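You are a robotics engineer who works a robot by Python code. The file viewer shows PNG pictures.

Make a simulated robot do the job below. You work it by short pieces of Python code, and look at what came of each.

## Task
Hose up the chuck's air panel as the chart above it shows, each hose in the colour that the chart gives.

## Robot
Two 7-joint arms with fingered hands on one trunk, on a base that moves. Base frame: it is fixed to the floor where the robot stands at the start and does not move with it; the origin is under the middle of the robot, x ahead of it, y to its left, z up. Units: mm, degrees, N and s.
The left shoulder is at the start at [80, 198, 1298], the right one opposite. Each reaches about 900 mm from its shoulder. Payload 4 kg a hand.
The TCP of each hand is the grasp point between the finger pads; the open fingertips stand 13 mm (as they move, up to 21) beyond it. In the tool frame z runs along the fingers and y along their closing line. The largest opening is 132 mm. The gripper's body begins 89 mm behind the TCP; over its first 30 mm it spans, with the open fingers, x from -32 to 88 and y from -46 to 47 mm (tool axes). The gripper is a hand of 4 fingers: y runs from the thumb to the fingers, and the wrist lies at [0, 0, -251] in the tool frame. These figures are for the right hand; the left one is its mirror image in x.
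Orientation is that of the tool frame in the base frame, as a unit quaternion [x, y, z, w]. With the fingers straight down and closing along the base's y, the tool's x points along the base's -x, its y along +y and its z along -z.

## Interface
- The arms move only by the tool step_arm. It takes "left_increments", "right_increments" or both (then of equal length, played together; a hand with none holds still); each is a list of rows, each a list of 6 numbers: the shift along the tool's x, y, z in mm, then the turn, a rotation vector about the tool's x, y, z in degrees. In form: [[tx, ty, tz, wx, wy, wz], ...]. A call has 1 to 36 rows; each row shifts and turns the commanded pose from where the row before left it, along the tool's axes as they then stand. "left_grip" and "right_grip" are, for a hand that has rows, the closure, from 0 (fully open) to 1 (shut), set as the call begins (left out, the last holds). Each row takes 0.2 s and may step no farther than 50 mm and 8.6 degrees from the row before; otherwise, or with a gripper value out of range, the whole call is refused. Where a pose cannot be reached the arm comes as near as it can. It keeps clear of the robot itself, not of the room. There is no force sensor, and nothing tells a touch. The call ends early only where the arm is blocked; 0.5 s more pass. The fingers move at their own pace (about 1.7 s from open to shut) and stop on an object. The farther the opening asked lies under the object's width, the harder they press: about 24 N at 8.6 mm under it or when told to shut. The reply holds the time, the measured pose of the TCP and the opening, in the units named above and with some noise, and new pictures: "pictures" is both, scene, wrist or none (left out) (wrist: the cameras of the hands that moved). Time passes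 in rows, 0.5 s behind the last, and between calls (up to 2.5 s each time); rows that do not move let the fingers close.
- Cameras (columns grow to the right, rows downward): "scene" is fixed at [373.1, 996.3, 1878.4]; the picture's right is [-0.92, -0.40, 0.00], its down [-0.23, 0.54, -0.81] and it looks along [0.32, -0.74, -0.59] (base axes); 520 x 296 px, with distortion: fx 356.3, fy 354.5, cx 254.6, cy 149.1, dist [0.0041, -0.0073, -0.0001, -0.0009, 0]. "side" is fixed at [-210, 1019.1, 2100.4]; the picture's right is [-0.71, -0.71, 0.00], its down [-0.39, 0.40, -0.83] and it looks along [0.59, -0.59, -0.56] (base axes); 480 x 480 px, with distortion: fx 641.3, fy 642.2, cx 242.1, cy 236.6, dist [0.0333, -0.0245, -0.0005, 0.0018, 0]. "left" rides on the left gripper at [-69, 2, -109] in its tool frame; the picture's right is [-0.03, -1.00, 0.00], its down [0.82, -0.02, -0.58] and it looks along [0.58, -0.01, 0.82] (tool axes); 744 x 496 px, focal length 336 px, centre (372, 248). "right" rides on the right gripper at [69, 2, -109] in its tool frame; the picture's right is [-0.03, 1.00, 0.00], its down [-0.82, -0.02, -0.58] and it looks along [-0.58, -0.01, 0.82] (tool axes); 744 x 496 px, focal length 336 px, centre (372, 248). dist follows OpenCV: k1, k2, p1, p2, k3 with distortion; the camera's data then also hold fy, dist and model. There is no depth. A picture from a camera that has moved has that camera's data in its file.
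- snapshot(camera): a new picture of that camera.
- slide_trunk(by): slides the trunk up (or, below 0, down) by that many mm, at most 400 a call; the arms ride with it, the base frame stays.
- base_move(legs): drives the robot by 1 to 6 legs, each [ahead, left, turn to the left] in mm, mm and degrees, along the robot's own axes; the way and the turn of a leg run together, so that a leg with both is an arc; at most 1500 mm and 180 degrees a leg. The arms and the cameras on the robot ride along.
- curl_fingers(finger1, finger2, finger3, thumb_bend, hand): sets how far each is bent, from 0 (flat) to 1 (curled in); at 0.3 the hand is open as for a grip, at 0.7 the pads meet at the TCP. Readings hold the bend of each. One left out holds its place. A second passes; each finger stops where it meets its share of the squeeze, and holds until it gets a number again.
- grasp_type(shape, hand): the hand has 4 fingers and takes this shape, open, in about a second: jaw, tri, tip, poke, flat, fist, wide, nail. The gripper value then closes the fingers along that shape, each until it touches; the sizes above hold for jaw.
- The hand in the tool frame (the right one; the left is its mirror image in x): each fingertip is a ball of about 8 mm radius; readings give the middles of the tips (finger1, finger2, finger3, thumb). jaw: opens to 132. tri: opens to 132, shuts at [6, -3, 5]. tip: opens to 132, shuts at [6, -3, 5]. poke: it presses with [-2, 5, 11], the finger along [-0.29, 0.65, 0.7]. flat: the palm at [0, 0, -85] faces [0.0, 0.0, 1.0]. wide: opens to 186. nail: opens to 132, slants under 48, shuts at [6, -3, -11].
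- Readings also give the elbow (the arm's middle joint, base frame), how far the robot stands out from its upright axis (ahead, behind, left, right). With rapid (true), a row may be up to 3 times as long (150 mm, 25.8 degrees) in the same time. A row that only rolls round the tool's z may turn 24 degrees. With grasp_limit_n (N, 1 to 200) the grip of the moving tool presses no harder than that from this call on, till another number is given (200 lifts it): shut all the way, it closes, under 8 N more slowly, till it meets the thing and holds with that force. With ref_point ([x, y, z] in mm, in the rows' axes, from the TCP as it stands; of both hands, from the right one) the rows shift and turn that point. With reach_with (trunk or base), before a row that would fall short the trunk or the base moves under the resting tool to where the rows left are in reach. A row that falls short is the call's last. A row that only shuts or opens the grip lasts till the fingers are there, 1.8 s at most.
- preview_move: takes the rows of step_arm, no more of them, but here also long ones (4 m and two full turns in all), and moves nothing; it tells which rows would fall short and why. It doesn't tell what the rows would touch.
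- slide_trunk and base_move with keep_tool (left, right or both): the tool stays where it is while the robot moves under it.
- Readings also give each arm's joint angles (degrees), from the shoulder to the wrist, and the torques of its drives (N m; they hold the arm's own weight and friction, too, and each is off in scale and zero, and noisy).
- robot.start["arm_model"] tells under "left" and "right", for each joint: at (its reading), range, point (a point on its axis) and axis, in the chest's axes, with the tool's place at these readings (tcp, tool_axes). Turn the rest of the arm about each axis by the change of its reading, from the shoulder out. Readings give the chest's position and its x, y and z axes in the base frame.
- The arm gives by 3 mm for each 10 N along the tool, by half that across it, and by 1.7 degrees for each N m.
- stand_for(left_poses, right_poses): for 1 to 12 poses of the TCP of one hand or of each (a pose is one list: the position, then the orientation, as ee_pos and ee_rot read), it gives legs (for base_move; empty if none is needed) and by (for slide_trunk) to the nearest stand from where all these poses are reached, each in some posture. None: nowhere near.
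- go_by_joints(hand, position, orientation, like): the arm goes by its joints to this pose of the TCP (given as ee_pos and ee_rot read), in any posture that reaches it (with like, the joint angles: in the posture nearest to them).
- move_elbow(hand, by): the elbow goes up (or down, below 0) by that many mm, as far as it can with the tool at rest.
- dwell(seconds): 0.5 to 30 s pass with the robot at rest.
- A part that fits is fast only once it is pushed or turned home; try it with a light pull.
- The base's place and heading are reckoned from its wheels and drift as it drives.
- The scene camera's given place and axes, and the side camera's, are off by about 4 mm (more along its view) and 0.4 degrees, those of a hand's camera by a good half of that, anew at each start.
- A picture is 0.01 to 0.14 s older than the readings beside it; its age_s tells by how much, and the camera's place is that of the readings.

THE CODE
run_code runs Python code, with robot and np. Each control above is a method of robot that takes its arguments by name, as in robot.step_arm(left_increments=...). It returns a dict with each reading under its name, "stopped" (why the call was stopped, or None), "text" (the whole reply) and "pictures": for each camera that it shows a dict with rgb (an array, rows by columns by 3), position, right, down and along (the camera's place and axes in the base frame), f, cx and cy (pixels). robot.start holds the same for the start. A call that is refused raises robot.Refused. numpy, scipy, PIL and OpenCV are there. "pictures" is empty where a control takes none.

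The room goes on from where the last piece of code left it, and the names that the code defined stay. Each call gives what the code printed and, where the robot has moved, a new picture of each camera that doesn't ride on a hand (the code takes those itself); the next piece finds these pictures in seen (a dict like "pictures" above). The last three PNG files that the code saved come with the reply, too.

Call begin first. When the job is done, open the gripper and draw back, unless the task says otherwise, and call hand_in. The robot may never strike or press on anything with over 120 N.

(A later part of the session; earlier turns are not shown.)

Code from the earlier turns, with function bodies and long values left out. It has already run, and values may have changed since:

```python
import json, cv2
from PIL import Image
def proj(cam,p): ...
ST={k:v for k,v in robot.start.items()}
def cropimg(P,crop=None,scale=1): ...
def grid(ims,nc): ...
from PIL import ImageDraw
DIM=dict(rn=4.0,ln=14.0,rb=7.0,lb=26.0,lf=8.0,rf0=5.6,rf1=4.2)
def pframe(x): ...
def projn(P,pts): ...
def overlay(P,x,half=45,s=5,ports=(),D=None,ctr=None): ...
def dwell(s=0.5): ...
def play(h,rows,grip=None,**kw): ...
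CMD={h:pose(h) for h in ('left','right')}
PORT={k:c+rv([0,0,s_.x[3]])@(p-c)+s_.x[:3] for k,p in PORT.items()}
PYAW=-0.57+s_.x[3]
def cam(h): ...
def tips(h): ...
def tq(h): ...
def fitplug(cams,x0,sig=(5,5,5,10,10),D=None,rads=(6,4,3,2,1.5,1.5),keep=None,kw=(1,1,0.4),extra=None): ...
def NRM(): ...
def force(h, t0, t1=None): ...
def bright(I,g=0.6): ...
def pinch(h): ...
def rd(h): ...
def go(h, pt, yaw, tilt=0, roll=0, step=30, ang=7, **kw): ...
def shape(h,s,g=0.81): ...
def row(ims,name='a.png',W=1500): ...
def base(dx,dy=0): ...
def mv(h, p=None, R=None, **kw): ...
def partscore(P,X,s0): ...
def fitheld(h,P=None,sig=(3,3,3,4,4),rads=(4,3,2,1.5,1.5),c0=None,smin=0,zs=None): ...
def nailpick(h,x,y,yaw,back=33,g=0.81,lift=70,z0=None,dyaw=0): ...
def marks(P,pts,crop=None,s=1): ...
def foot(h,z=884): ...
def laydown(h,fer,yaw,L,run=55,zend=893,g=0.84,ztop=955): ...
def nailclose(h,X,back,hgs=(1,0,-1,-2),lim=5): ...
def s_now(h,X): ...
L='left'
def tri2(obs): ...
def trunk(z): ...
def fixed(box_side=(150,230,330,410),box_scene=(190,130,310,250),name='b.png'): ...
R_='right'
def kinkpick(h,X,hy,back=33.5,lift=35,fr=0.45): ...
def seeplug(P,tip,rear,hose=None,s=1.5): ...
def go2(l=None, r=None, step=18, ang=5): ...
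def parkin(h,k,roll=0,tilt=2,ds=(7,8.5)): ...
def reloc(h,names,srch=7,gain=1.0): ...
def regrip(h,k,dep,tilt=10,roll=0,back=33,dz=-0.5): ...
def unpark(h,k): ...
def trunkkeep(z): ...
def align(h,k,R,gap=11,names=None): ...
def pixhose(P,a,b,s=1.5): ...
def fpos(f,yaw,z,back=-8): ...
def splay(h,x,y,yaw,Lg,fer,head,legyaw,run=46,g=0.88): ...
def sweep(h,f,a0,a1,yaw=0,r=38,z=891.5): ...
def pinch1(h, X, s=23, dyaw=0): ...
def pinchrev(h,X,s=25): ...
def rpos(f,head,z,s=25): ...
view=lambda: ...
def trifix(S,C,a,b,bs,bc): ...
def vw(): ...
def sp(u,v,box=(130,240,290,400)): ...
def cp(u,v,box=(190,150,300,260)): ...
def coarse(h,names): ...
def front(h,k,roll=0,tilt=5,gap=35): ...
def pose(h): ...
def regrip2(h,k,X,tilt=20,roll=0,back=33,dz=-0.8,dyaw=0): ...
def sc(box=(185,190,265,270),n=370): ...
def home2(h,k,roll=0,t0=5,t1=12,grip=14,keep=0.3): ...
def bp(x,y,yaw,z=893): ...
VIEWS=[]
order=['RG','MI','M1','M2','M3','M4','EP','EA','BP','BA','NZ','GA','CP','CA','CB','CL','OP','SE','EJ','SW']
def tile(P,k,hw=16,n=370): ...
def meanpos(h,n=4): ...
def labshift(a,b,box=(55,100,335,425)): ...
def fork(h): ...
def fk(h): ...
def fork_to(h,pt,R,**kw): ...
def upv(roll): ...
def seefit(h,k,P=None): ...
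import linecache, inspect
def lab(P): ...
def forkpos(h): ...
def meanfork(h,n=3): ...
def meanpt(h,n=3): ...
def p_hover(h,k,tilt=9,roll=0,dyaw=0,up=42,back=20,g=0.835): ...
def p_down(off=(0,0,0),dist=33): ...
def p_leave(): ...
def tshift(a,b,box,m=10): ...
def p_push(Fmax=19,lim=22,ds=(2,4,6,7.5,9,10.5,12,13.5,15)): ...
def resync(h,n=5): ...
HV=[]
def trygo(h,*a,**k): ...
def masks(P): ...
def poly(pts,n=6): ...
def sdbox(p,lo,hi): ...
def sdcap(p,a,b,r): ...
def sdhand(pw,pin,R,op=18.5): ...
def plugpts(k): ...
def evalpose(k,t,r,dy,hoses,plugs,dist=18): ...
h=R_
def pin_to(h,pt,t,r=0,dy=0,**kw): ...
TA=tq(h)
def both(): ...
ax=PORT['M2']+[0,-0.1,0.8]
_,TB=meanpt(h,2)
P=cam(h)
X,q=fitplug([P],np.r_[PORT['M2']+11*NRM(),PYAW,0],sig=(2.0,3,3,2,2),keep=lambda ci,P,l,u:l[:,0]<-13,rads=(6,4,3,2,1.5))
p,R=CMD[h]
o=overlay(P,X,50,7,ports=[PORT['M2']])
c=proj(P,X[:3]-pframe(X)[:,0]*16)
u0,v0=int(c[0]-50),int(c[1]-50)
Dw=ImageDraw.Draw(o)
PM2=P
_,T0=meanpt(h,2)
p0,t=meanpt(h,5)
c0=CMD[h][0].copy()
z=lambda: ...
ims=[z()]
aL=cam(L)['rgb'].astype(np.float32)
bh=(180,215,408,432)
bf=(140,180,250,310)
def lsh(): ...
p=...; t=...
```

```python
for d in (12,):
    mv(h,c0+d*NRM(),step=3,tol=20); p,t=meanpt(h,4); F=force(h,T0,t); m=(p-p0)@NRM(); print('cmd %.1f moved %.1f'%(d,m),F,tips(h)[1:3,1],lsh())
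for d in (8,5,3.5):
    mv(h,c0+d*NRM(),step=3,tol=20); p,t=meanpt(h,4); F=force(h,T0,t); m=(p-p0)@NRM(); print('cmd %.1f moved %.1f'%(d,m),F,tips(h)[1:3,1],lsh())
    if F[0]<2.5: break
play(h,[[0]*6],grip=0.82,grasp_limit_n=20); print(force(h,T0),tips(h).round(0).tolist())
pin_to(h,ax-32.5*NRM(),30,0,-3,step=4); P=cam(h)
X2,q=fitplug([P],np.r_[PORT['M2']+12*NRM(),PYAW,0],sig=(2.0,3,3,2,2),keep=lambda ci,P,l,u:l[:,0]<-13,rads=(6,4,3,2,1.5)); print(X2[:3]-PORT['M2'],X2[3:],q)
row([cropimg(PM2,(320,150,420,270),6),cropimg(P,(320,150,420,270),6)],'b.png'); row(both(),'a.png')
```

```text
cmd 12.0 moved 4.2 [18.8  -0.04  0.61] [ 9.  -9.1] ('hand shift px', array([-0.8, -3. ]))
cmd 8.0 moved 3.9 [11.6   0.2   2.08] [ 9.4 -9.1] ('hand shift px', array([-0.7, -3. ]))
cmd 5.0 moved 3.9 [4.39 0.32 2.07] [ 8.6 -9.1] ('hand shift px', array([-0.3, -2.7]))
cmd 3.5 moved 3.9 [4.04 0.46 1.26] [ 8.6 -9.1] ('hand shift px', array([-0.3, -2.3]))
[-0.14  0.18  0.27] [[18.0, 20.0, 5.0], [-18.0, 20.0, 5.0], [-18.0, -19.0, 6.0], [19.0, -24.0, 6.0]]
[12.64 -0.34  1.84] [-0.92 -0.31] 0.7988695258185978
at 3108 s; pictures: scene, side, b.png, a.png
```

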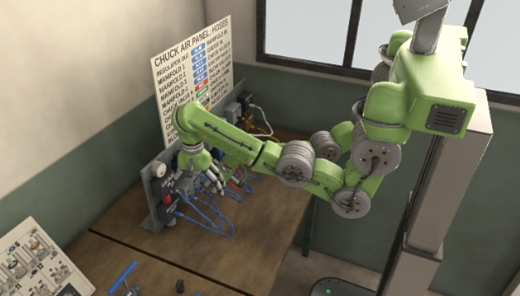

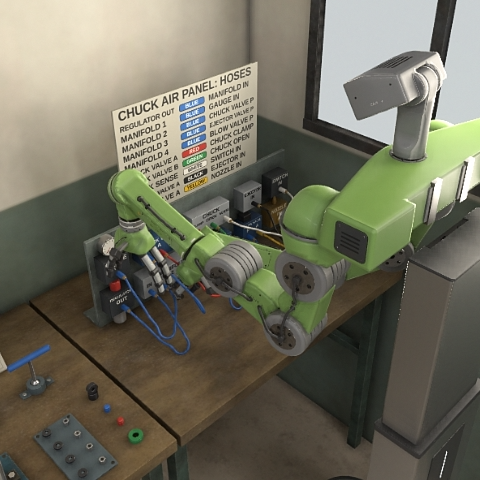

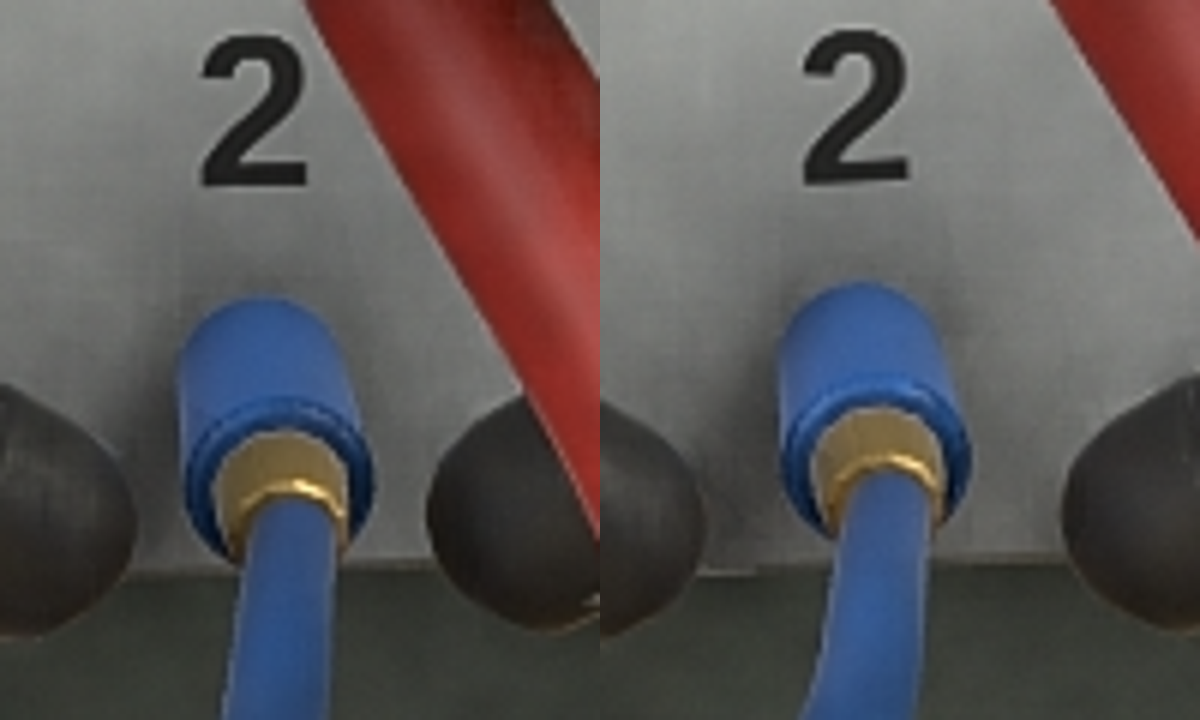

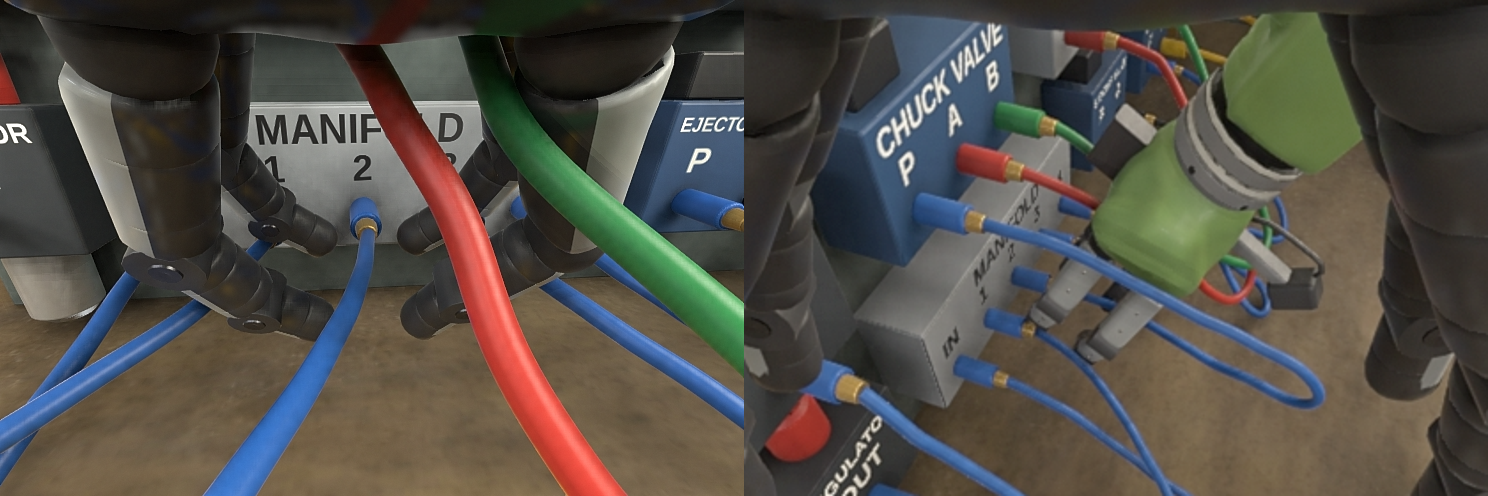

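```python
pin_to(h,ax-33*NRM()+[0,1.5,4],30,0,-5,step=4); play(h,[[0]*6],grip=0.78,grasp_limit_n=20)
pin_to(h,ax-37*NRM()+[0,3,14],30,0,-5,step=4); print(force(h,TB))
pin_to(h,[940,119,980],30,0,-3,step=5,ang=3); print(force(h,TB)); ims=both()
pin_to(h,[928,122,998],30,0,6,step=6,ang=3); print(force(h,TB)); ims+=both()
grid([i.resize((744,496)) for i in ims],2).save('a.png')
```

```text
[ 0.37 -0.19 -0.07]
[ 0.14  0.02 -0.63]
[ 0.21 -0.42 -1.  ]
at 3113 s; pictures: scene, side, a.png
```

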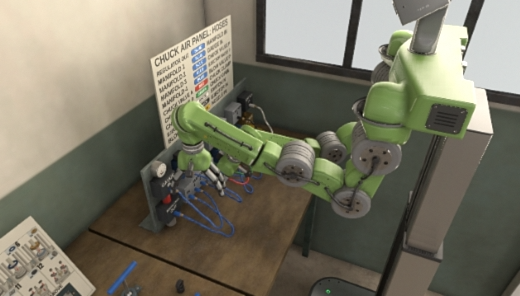

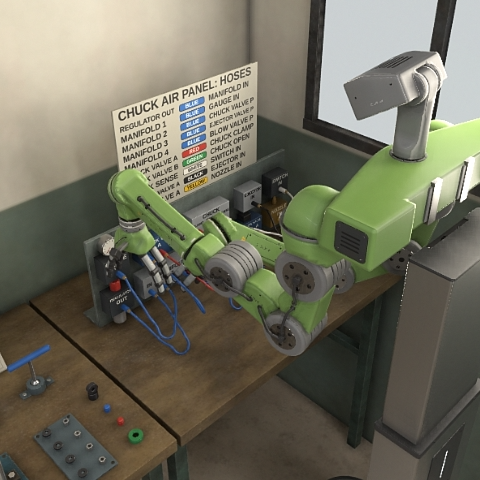

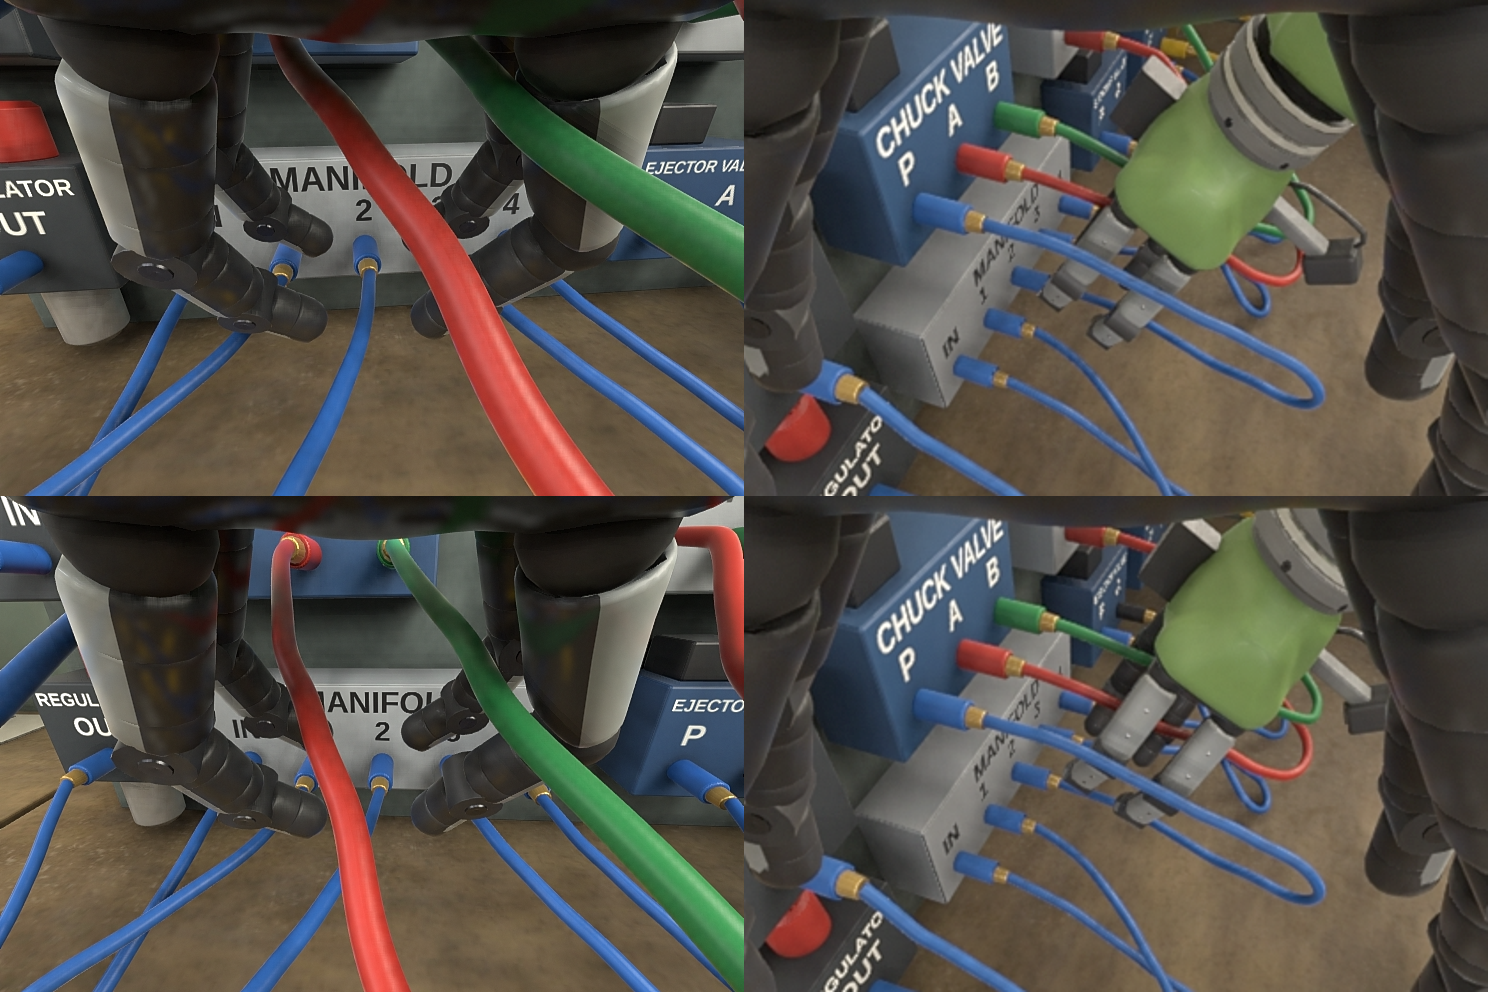

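```python
pin_to(h,[910,124,1020],30,0,18,step=6,ang=3); play(h,[[0]*6],grip=0.66,grasp_limit_n=20)
pin_to(h,[905,124,1034],30,0,20,step=6); play(h,[[0]*6],grip=0.48,grasp_limit_n=20); ims=both()
pin_to(h,[902,124,1056],30,0,20,step=6); print(force(h,TA))
pin_to(h,[896,124,1082],30,0,20,step=6); print(force(h,TA)); ims+=both()
grid([i.resize((744,496)) for i in ims],2).save('a.png')
```

```text
[-0.51 -1.   -0.58]
[-0.16 -0.59 -0.43]
at 3120 s; pictures: scene, side, a.png
```

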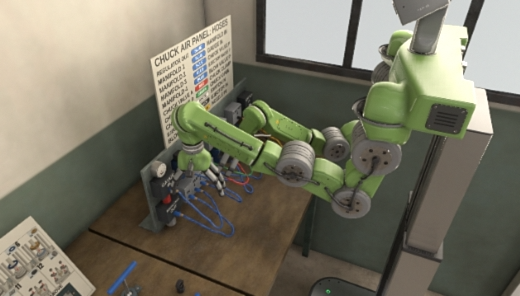

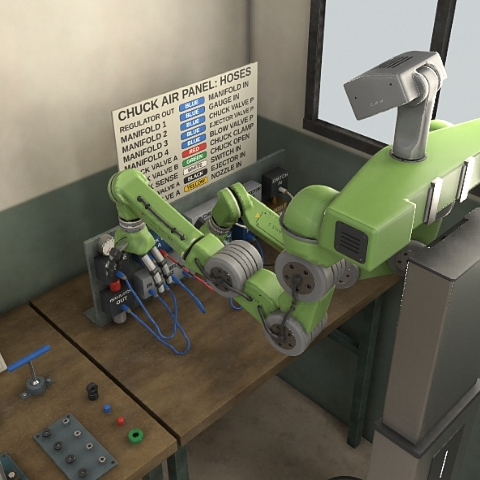

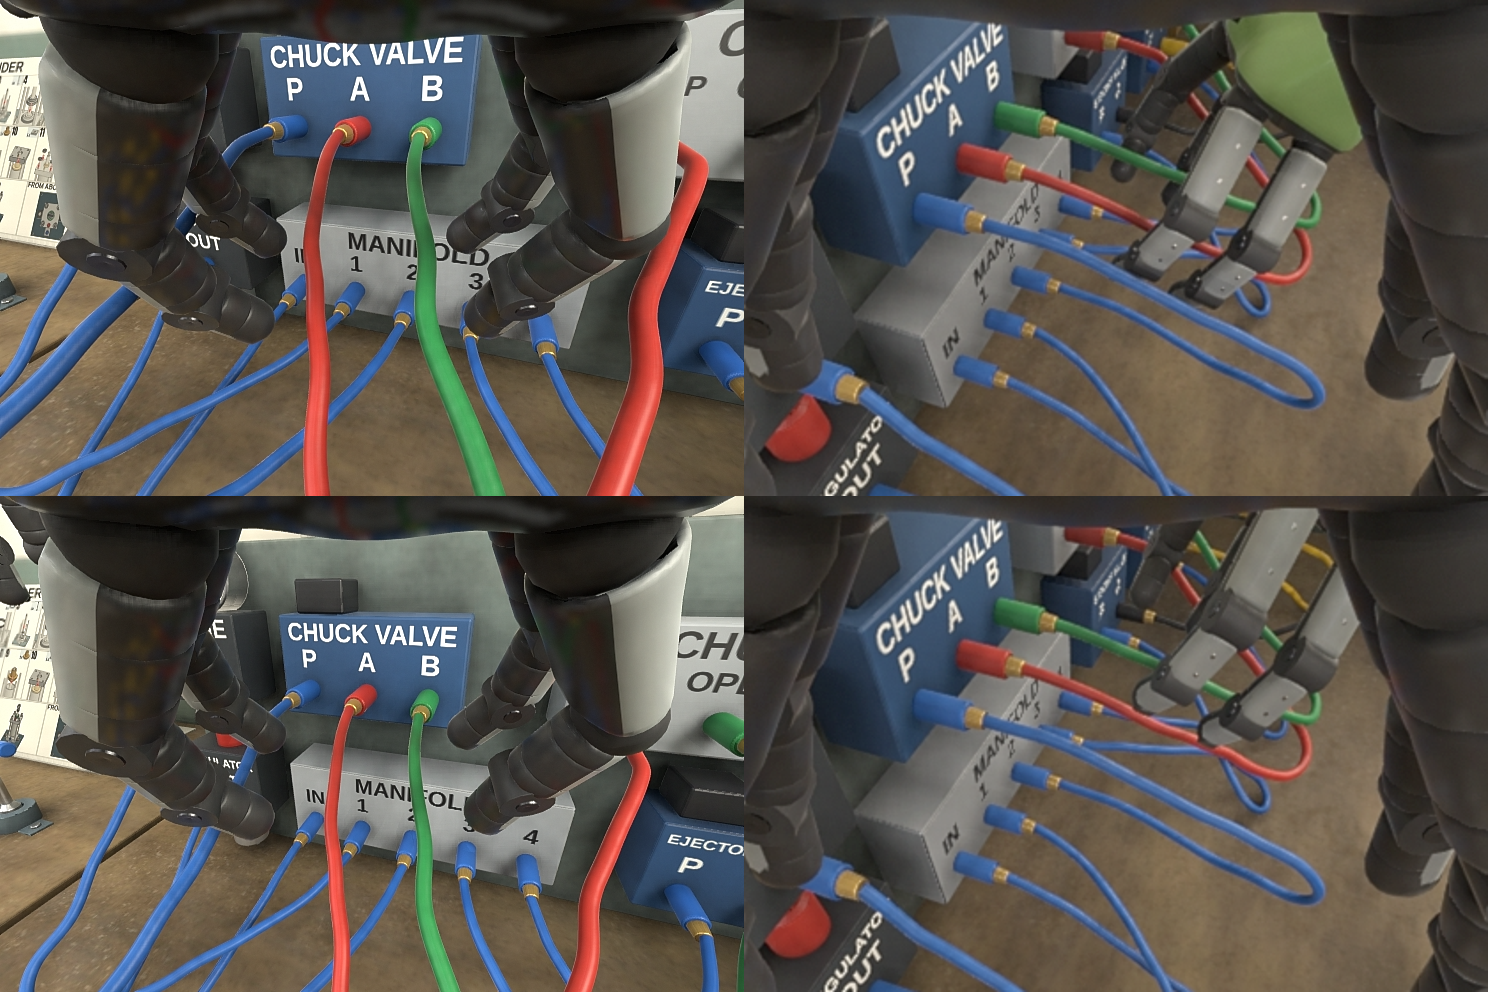

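```python
pin_to(h,[880,110,1120],25,0,15,step=12); go(R_,[875,-140,1135],0,5,step=30); shape(R_,'jaw',0.0); resync(R_)
print([np.round(P['position']).tolist() for P in VIEWS])
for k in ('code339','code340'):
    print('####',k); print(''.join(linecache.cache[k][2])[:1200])
```

```text
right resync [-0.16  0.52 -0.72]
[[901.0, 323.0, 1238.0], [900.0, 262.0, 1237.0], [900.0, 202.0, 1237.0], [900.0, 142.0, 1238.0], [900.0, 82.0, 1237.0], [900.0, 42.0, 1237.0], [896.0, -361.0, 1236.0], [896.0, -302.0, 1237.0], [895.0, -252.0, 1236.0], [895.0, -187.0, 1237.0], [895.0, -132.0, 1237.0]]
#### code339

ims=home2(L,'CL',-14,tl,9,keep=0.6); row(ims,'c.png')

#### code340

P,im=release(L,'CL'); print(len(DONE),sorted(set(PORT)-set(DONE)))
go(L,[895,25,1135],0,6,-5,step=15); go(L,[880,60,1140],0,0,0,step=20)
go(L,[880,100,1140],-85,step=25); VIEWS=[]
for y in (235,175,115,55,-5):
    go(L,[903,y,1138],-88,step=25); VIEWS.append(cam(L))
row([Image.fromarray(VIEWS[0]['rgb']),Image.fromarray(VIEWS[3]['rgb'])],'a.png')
at 3127 s; pictures: scene, side
```

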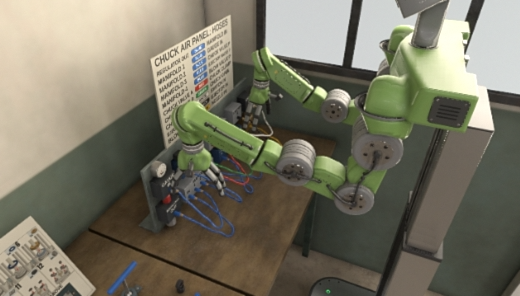

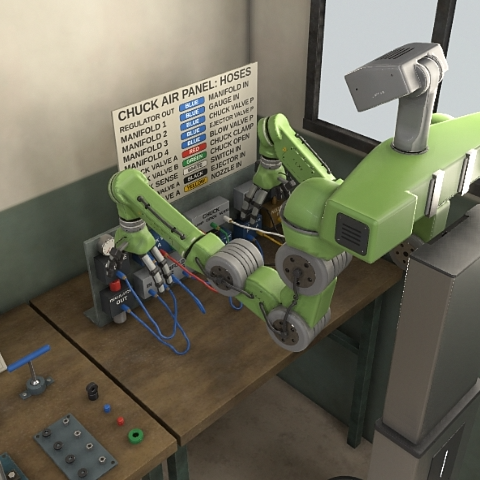

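```python
VIEWS0=list(VIEWS); VIEWS=[]
go(R_,[870,-230,1135],0,5,step=30)
shape(L,'jaw',0.81); go(L,[880,260,1130],-85,step=25)
for y in (235,175,115,55,-5):
    go(L,[903,y,1123],-88,step=25); dwell(0.5); VIEWS.append(cam(L))
go(L,[880,80,1130],-88,step=30); go(L,[870,260,1130],0,5,step=30)
shape(R_,'jaw',0.81)
go(R_,[870,-130,1130],0,5); go(R_,[875,-130,1128],85,step=25)
for y in (-275,-215,-165,-100,-45,15,75):
    try: go(R_,[900,y,1123],88,step=25); dwell(0.5); VIEWS.append(cam(R_))
    except RuntimeError as e: print(y,str(e)[:80])
go(R_,[870,-100,1128],88); go(R_,[870,-150,1130],0,5)
print(len(VIEWS))
```

```text
12
at 3172 s; pictures: scene, side
```

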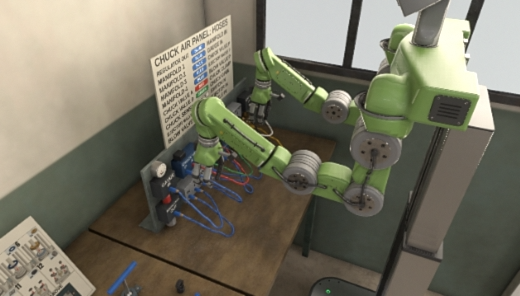

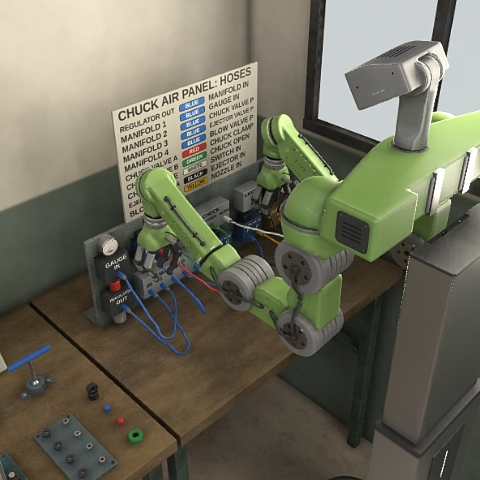

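```python
def depths(VIEWS,free=()):
    obs=[]
    for i,P in enumerate(VIEWS):
        for k in order:
            u,v=proj(P,PORT[k]-20*NRM())
            if (PORT[k]-P['position'])@P['along']<50 or not(40<u<704 and 55<v<475): continue
            if v<345 and not(295<u<455 and v<175): continue
            try: X,q=fitplug([P],np.r_[PORT[k]+13*NRM(),PYAW,0],sig=(4,2.5,.1,1,0.5),keep=lambda ci,P,l,u:l[:,0]<-13,rads=(6,4,3,2,1.5))
            except Exception as e: continue
            if q>0.6: obs.append((i,k,(X[:3]-PORT[k])@NRM(),q))
    for i in range(len(VIEWS)): print(i,[(k,round(float(d),1),round(q,2)) for j,k,d,q in obs if j==i])
    nv=len(VIEWS); A=[];b=[]
    for i,k,d,q in obs:
        r=np.zeros(2*nv+len(order)+1); r[i]=1; r[nv+i]=(PORT[k][1]-VIEWS[i]['position'][1])/300; r[2*nv+order.index(k)]=1; r[-1]=PORT[k][1]/300
        dist=np.linalg.norm(PORT[k]-VIEWS[i]['position']); w=(q-0.5)*300/dist; A.append(w*r); b.append(w*(d-14))
    for i in range(nv): r=np.zeros(len(A[0])); r[nv+i]=0.15; A.append(r); b.append(0)
    for j,k in enumerate(order): r=np.zeros(len(A[0])); r[2*nv+j]=0.01 if k in free else 0.05; A.append(r); b.append(0)
    sol=np.linalg.lstsq(np.array(A),np.array(b),rcond=None)[0]; print({k:round(float(sol[2*nv+j]),1) for j,k in enumerate(order)},sol[-1])
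    return obs
obs=depths(VIEWS)
def besttile(VIEWS,k,hw=20,n=300):
    best=None
    for P in VIEWS:
        u,v=proj(P,PORT[k]-10*NRM())
        if not(40<u<704 and 345<v<478) or (PORT[k]-P['position'])@P['along']<50: continue
        s=-abs(v-415)
        if best is None or s>best[0]: best=(s,P)
    return tile(best[1],k,hw,n) if best else Image.new('RGB',(n,n))
grid([besttile(VIEWS,k) for k in order],5).save('a.png')
```

```text
0 [('RG', 14.3, 0.62), ('EP', 13.5, 0.74), ('BA', 13.4, 0.8), ('GA', 11.9, 0.83), ('CB', 12.7, 0.83), ('CL', 13.3, 0.83)]
1 [('MI', 12.1, 0.81), ('EP', 13.8, 0.73), ('BP', 14.5, 0.73), ('CL', 13.7, 0.83), ('OP', 14.0, 0.83), ('SE', 14.2, 0.66)]
2 [('M1', 12.2, 0.83), ('M2', 12.8, 0.68), ('BA', 13.2, 0.83), ('CP', 12.5, 0.73), ('CA', 12.5, 0.82), ('CL', 13.1, 0.67), ('OP', 13.4, 0.83), ('SE', 13.6, 0.73)]
3 [('M2', 13.7, 0.82), ('M3', 13.9, 0.82), ('BP', 14.1, 0.73), ('BA', 14.4, 0.8), ('NZ', 14.7, 0.7), ('CB', 13.8, 0.84), ('SE', 14.7, 0.71)]
4 [('M3', 13.3, 0.81), ('M4', 13.1, 0.83), ('BA', 13.7, 0.74), ('NZ', 14.7, 0.75), ('EJ', 15.3, 0.72)]
5 [('M1', 14.3, 0.71), ('M2', 15.0, 0.76), ('M3', 15.7, 0.63), ('M4', 15.4, 0.8), ('NZ', 17.7, 0.78), ('OP', 15.9, 0.81), ('SW', 17.8, 0.75)]
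6 [('RG', 13.7, 0.8), ('MI', 14.0, 0.79), ('M1', 13.8, 0.79), ('M2', 14.4, 0.79), ('M3', 14.8, 0.79), ('M4', 14.8, 0.65), ('BA', 15.8, 0.83), ('CL', 14.6, 0.81), ('OP', 14.9, 0.83), ('SE', 15.5, 0.75)]
7 [('RG', 13.1, 0.79), ('MI', 13.7, 0.61), ('M1', 13.7, 0.81), ('M2', 13.9, 0.67), ('M3', 14.2, 0.79), ('BA', 15.4, 0.82), ('CL', 14.1, 0.83), ('OP', 14.7, 0.83), ('EJ', 16.3, 0.66)]
8 [('MI', 12.3, 0.79), ('EA', 14.6, 0.81), ('CA', 12.8, 0.77), ('CB', 13.1, 0.83), ('CL', 13.3, 0.7)]
9 [('RG', 13.2, 0.8), ('MI', 13.5, 0.8), ('EP', 14.7, 0.67), ('EA', 15.8, 0.74), ('CP', 13.8, 0.78), ('CA', 14.0, 0.8), ('CB', 14.2, 0.8), ('SE', 15.9, 0.82)]
10 [('EP', 14.4, 0.8), ('CP', 13.2, 0.75), ('CA', 13.7, 0.82), ('OP', 15.2, 0.82)]
11 [('RG', 13.1, 0.82), ('M3', 14.4, 0.82), ('GA', 13.3, 0.81), ('CP', 13.7, 0.81), ('CL', 15.0, 0.8)]
{'RG': 0.4, 'MI': -0.2, 'M1': -0.2, 'M2': 0.1, 'M3': 0.1, 'M4': -0.1, 'EP': -0.5, 'EA': 0.3, 'BP': -0.5, 'BA': -0.4, 'NZ': -0.1, 'GA': -0.1, 'CP': 0.0, 'CA': 0.0, 'CB': 0.0, 'CL': -0.0, 'OP': 0.1, 'SE': 0.3, 'EJ': 0.8, 'SW': 0.1} -1.5603149379341748
at 3172 s; pictures: a.png
```

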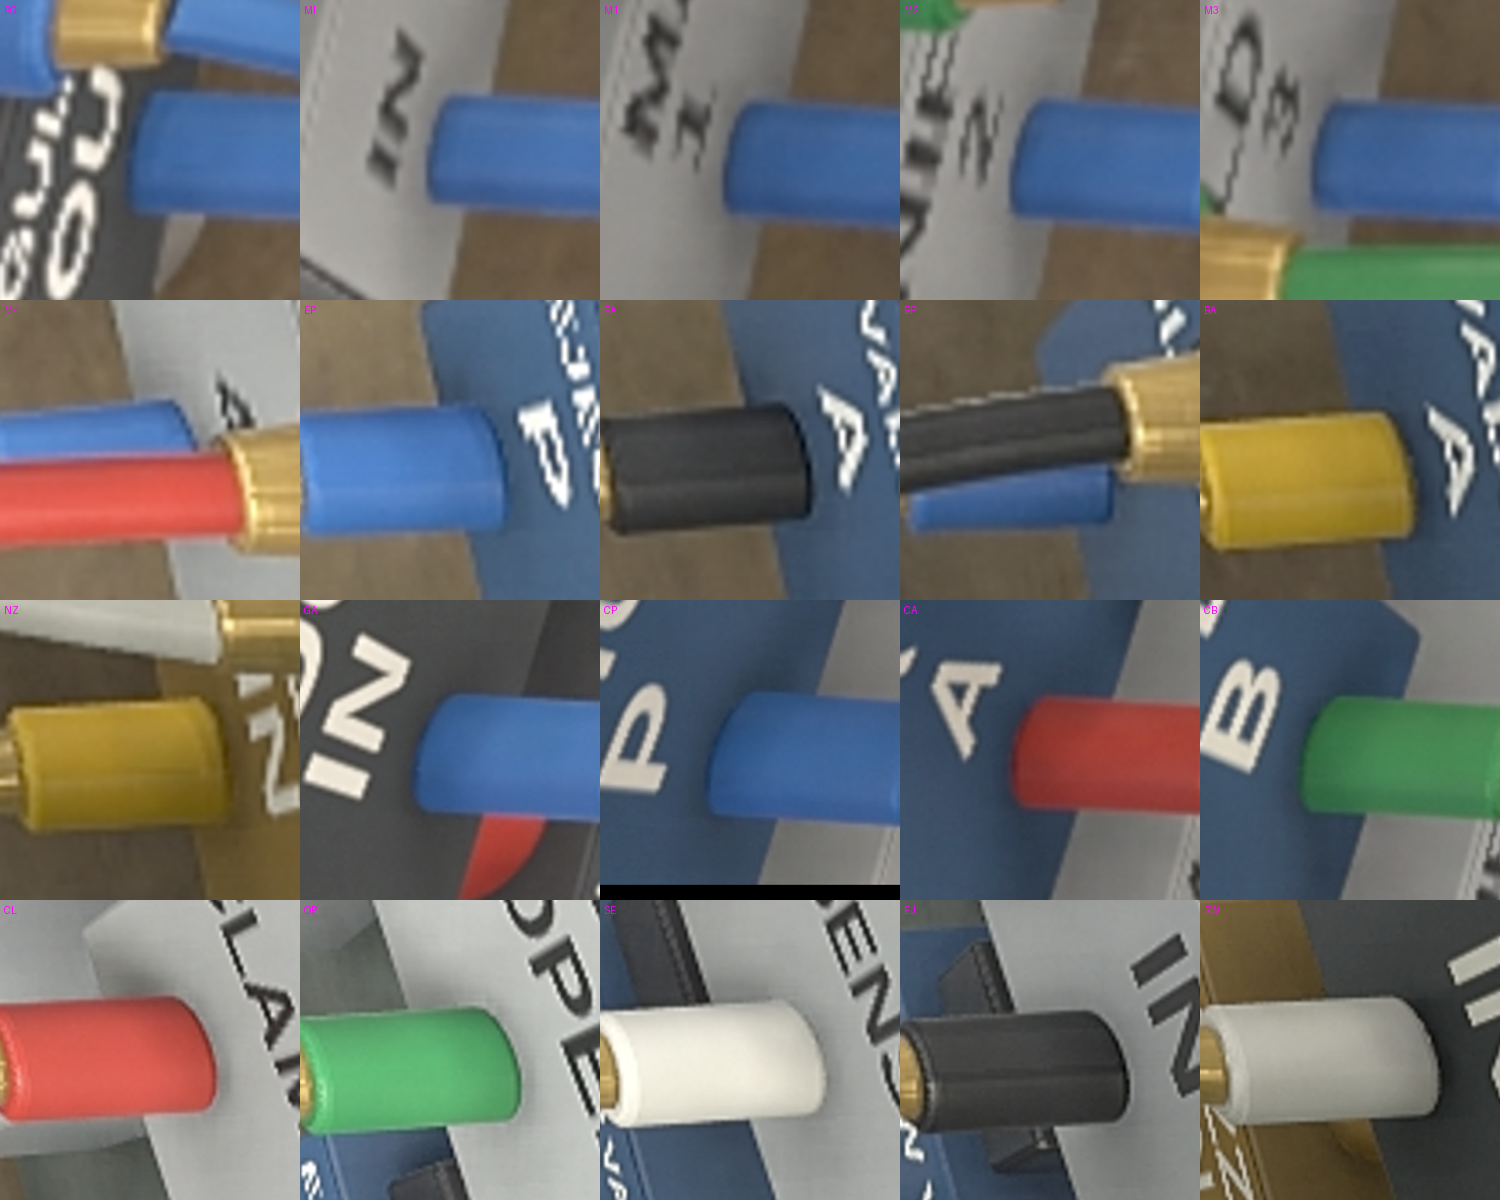

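```python
go(L,[860,380,1130],0,5,step=30)
shape(R_,'jaw',0.0); HV2=[]
for pt,yw,tl in (([850,-60,1125],0,12),([850,-170,1125],0,12),([850,-280,1125],0,12),([865,-290,1130],55,0),([865,-150,1130],-45,0)):
    try: go(R_,pt,yw,tl,step=30); HV2.append(cam(R_))
    except RuntimeError as e: print(pt,str(e)[:90])
go(R_,[860,-150,1128],0,8)
g=grid([Image.fromarray(P['rgb']) for P in HV2],3); g.resize((2000,int(g.height*2000/g.width))).save('a.png')
```

```text
at 3190 s; pictures: scene, side, a.png
```

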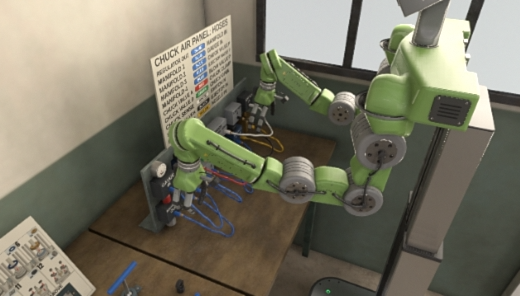

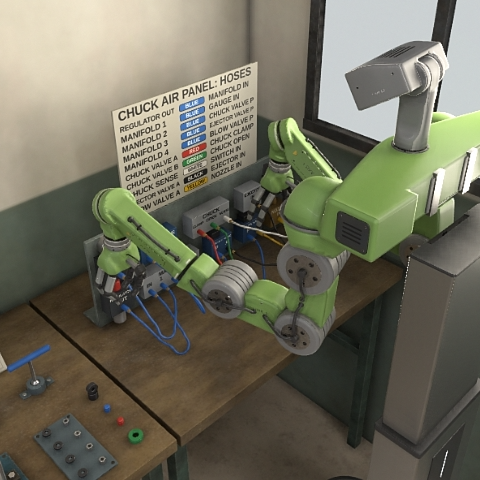

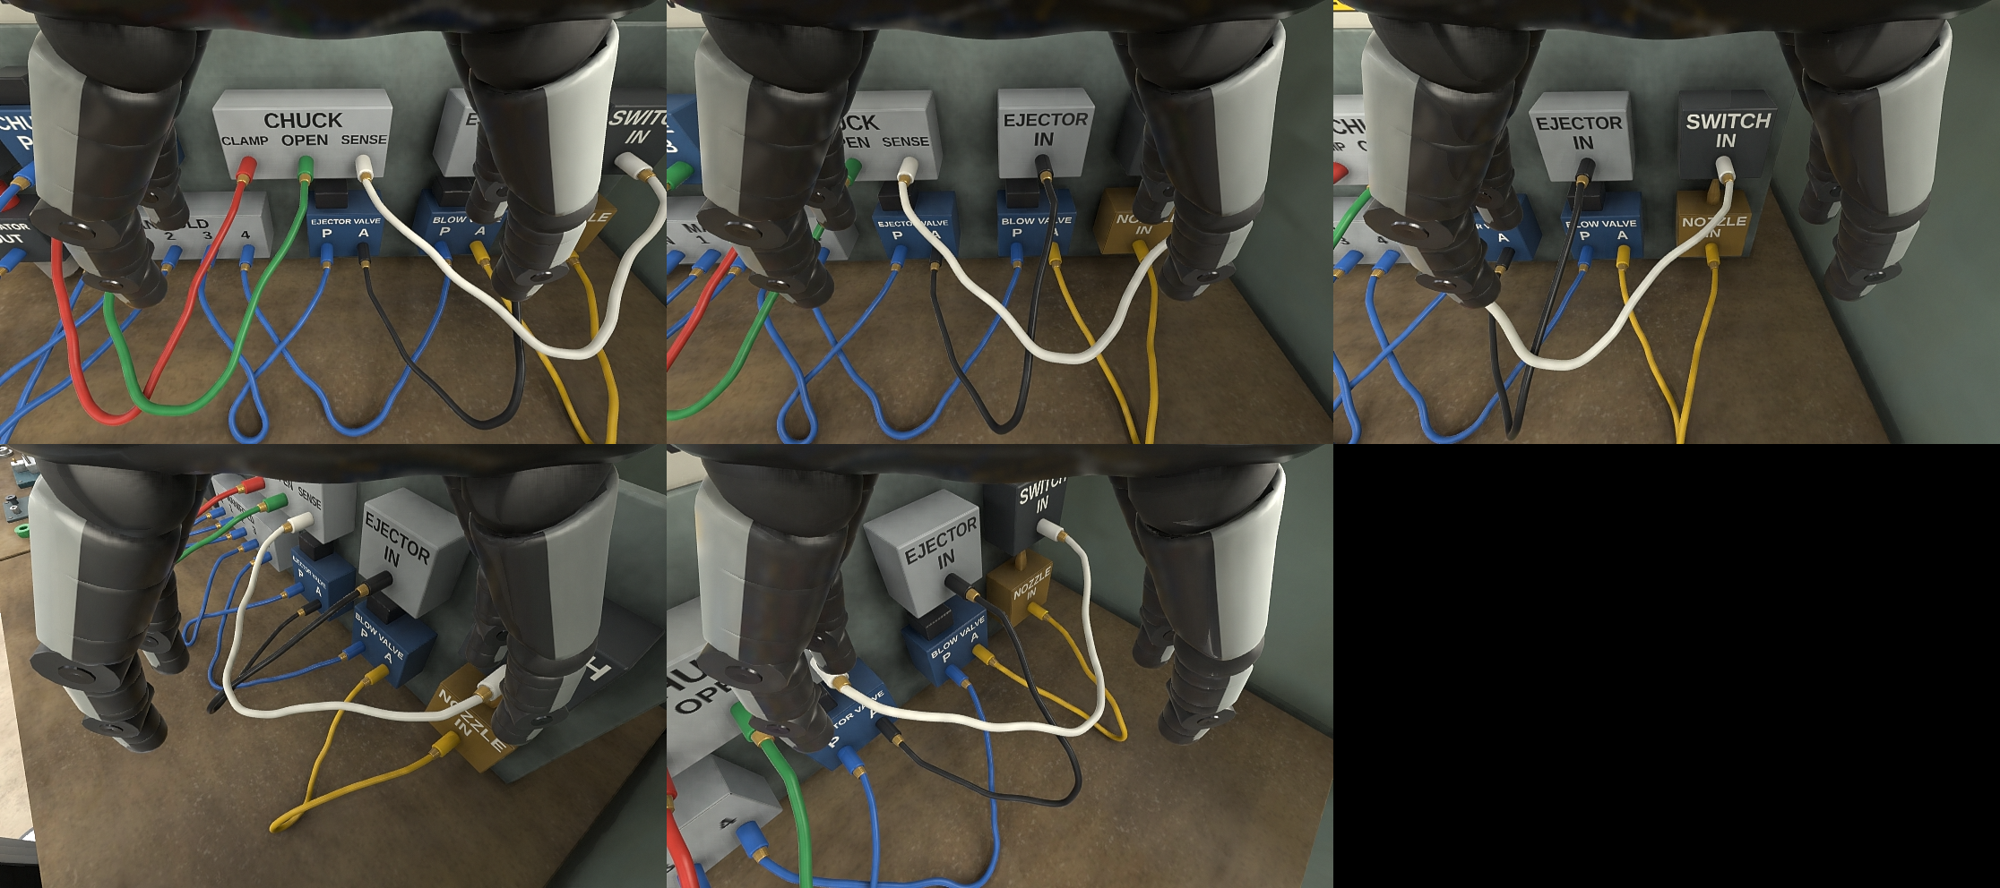

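```python
def rect(P,k,ys=(-13,13),zs=(10,27),s=0.2):
    ey=np.cross([0,0,1.],NRM()); yy,zz=np.meshgrid(np.arange(ys[1],ys[0],-s),np.arange(zs[1],zs[0],-s)); W=PORT[k]+yy[...,None]*ey+zz[...,None]*np.array([0,0,1.])
    uv=projn(P,W.reshape(-1,3)).reshape(*yy.shape,2).astype(np.float32)
    if 'gray' not in P: P['gray']=cv2.cvtColor(P['rgb'],cv2.COLOR_RGB2GRAY).astype(np.float32)
    ok=uv[...,0].min()>1 and uv[...,0].max()<742 and uv[...,1].min()>1 and uv[...,1].max()<494 and (PORT[k]-P['position'])@P['along']>40
    return cv2.remap(P['gray'],uv[...,0],uv[...,1],cv2.INTER_CUBIC) if ok else None
def gap(k,VS,verbose=False):
    ey=np.cross([0,0,1.],NRM()); cand=[]
    for P in VS:
        B=rect(P,k,(-19,19),(4,33))
        if B is None: continue
        u,v=proj(P,PORT[k]-20*NRM())
        if not(20<u<724 and 45<v<480): continue
        try: X,q=fitplug([P],np.r_[PORT[k]+13*NRM(),PYAW,0],sig=(4,2.5,.1,1,0.5),keep=lambda ci,P,l,u:l[:,0]<-13,rads=(6,4,3,2,1.5))
        except Exception: continue
        if q>0.62: cand.append((P,cv2.GaussianBlur(B,(0,0),3),X))
    best=None
    for P0,B0,X0 in cand:
        A=B0[30:-30,30:-30]; grp=[]
        for P,B,X in cand:
            r=cv2.matchTemplate(B,A,cv2.TM_CCOEFF_NORMED); y,x=np.unravel_index(r.argmax(),r.shape)
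            if r.max()>0.86 and 0<x<60 and 0<y<60: grp.append((P,-(x-30)*0.2*ey-(y-30)*0.2*np.array([0,0,1.]),r.max()))
        sc=sum(g[2]-0.8 for g in grp)
        if best is None or sc>best[0]: best=(sc,grp,X0)
    if best is None or len(best[1])<2: return k,None
    cams=[]
    for P,d,r in best[1]: Q=dict(P); lab(P); Q['lab']=P['lab']; Q['position']=P['position']-d; cams.append(Q)
    f=lambda cs: fitplug(cs,best[2],sig=(6,6,6,3,3),keep=lambda ci,P,l,u:l[:,0]<-13,rads=(4,3,2,1.5,1.5))
    X,q=f(cams); jk=[(f(cams[:i]+cams[i+1:])[0][:3]-PORT[k])@NRM() for i in range(len(cams))] if len(cams)>2 else [0]
    ang=[round(float(np.degrees(np.arctan2(*(PORT[k]-c['position'])[[1,0]])))) for c in cams]
    return k,'depth %.2f +-%.2f q %.2f yaw %.1f pit %.1f'%((X[:3]-PORT[k])@NRM(),np.std(jk)*np.sqrt(max(1,len(jk)-1)),q,X[3],X[4]),ang
for k in order: print(*gap(k,VIEWS+HV2+(HV if k!='M2' else [])))
```

```text
RG depth 12.75 +-0.04 q 0.78 yaw 0.4 pit 0.5 [-18, 1, 26, -29, 64]
MI depth 12.89 +-0.09 q 0.81 yaw -0.3 pit 1.0 [-36, -24, -22, 15, -50]
M1 depth 13.04 +-0.13 q 0.81 yaw -0.6 pit 0.4 [-26, 73, 53, -33, -9, -55, 54, 64, 29]
M2 depth 13.37 +-0.00 q 0.82 yaw -0.8 pit -0.0 [-16, 36]
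M3 depth 13.17 +-0.07 q 0.79 yaw 0.2 pit -0.0 [-37, 44, 69, -52, -29, -63, 12]
M4 depth 12.96 +-0.06 q 0.81 yaw 0.7 pit 1.5 [-30, 21, 52, 34, -37, -20, 36, 48]
EP depth 12.64 +-0.11 q 0.73 yaw -1.4 pit -0.0 [9, 0, 24, 61, 10, -60, -66, 13, 23]
EA depth 13.61 +-0.32 q 0.72 yaw 0.4 pit -0.3 [44, 19, 57]
BP depth 12.76 +-0.11 q 0.70 yaw -1.8 pit 0.1 [-6, 20, 44, -30, -62, -27]
BA depth 12.45 +-0.06 q 0.80 yaw -0.4 pit -0.0 [9, -36, 10, 36, -40, -36]
NZ depth 12.95 +-0.54 q 0.74 yaw -1.0 pit -0.1 [-35, 7, -55]
GA None
CP depth 12.89 +-0.08 q 0.73 yaw 0.1 pit 0.2 [-38, 75, 71, 67, -25, -50, 58, 67]
CA depth 12.98 +-0.06 q 0.82 yaw 0.1 pit 1.2 [-30, 72, 68, -34, -10, 5, -56, 53, 64, 28]
CB depth 13.01 +-0.08 q 0.81 yaw 0.7 pit 1.2 [-68, -19, 73, 70, -41, -21, -4, -60, 48, 60, 20]
CL depth 13.00 +-0.11 q 0.81 yaw -1.0 pit -0.0 [-72, 71, 14, 16, -54, -60, -41, -25, 30, -3]
OP depth 13.29 +-0.10 q 0.81 yaw 0.1 pit 0.2 [71, 67, 20, 5, -65, -48, 18, -14]
SE depth 13.28 +-0.10 q 0.73 yaw 0.0 pit -0.6 [67, 24, -8, 18, 58, -54, 10]
EJ depth 13.59 +-0.17 q 0.65 yaw -0.5 pit -0.7 [22, -10, 15, 41, -35]
SW depth 12.90 +-0.00 q 0.81 yaw -1.4 pit -0.1 [-14, -55]
at 3190 s; pictures: none, as the robot has not moved
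```

```python
h=R_
go(R_,[870,-225,1125],0,10,step=25); play(h,[[0]*6],grip=0.6,grasp_limit_n=20); resync(h)
shape(L,'jaw',0.0); go(L,[860,200,1135],-60,0,step=30); go(L,[865,-20,1130],-80,0,step=30)
pin_to(h,[918,-222,1100],12,0,0,step=12); TA=tq(h)
row([Image.fromarray(cam(h)['rgb']),Image.fromarray(cam(L)['rgb'])],'a.png',W=1900); print(np.round(ST['right_joint angles']),ST['chest position'])
```

```text
right resync [ 0.08 -0.8   0.12]
[  7.   5.  71.  45. 127. 141.  30.] [304.9, 41.8, 1395.3]
at 3203 s; pictures: scene, side, a.png
```

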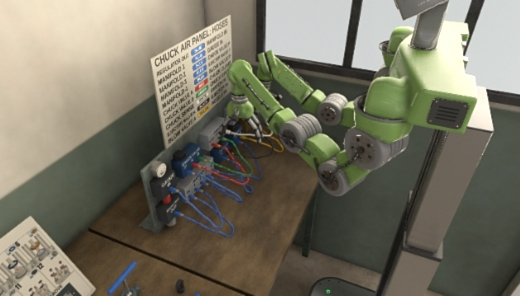

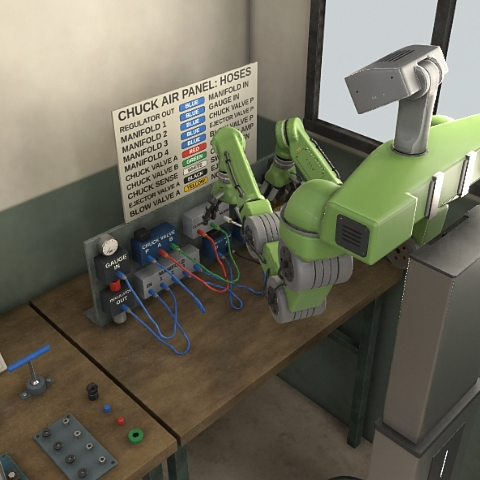

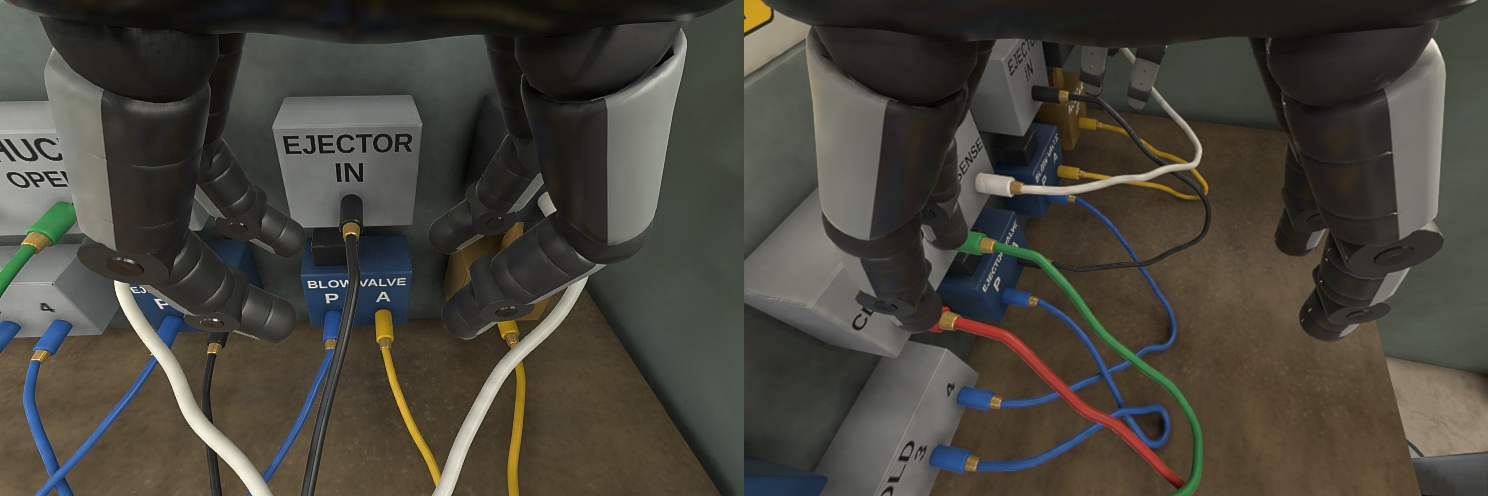

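```python
VV=HV2+[cam(h),cam(L)]+VIEWS[5:9]
gx,gy,gz=np.meshgrid(np.arange(790,946,2.),np.arange(-370,-70,2.),np.arange(990,1090,2.),indexing='ij'); G=np.c_[gx.ravel(),gy.ravel(),gz.ravel()]; votes=np.zeros(len(G))
for P in VV:
    hsv=cv2.cvtColor(P['rgb'],cv2.COLOR_RGB2HSV).astype(int); m=(hsv[...,1]<45)&(hsv[...,2]>175)&(hsv[...,0]<45); d=G-P['position']; z=d@P['along']; u=np.round(372+336*(d@P['right'])/z).astype(int); v=np.round(248+336*(d@P['down'])/z).astype(int)
    ok=(z>20)&(u>=0)&(u<744)&(v>=0)&(v<496); votes[ok]+=m[v[ok],u[ok]]
WH=[]
for y in range(-100,-350,-15):
    s=(np.abs(G[:,1]-y)<2.1); vm=votes[s].max(); c=G[s][votes[s]>=vm-0.5].mean(0); WH.append(c); print(c.round(0),vm,end='; ')
WH=np.array([[949,-93,1070]]+WH+[[947,-339,1070]]); print('len',np.linalg.norm(np.diff(WH,axis=0),axis=1).sum())
```

```text
[ 923. -101. 1066.] 10.0; [ 905. -115. 1061.] 10.0; [ 890. -130. 1055.] 10.0; [ 871. -145. 1049.] 9.0; [ 858. -160. 1044.] 8.0; [ 846. -174. 1038.] 10.0; [ 829. -190. 1031.] 7.0; [ 822. -205. 1026.] 8.0; [ 821. -220. 1025.] 9.0; [ 826. -235. 1028.] 8.0; [ 842. -251. 1035.] 9.0; [ 862. -265. 1044.] 8.0; [ 880. -281. 1051.] 8.0; [ 890. -295. 1054.] 8.0; [ 900. -310. 1060.] 6.0; [ 915. -325. 1065.] 6.0; [ 941. -338. 1072.] 4.0; len 380.1236435356804
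at 3203 s; pictures: none, as the robot has not moved
```

```python
def both():
    return [Image.fromarray(cam(R_)['rgb']),bright(cropimg(cam(L),(190,30,550,270),744/360),0.85)]
play(h,[[0]*6],grip=0.72,grasp_limit_n=20)
pin_to(h,[920,-213,1075],12,0,-4,step=8); ims=[]
for pt,t in (([921,-213,1045],12),([926,-216,1012],14)):
    pin_to(h,pt,t,0,-4,step=8); print(pt,rd(h),force(h,TA)); ims+=both()
grid([i.resize((744,496)) for i in ims],2).save('a.png')
```

```text
[921, -213, 1045] [ 920.99 -213.2  1044.17] [ 2.39 -0.03 -0.94]
[926, -216, 1012] [ 927.41 -214.8  1011.54] [ 1.74 -0.09 -0.9 ]
at 3208 s; pictures: scene, side, a.png
```

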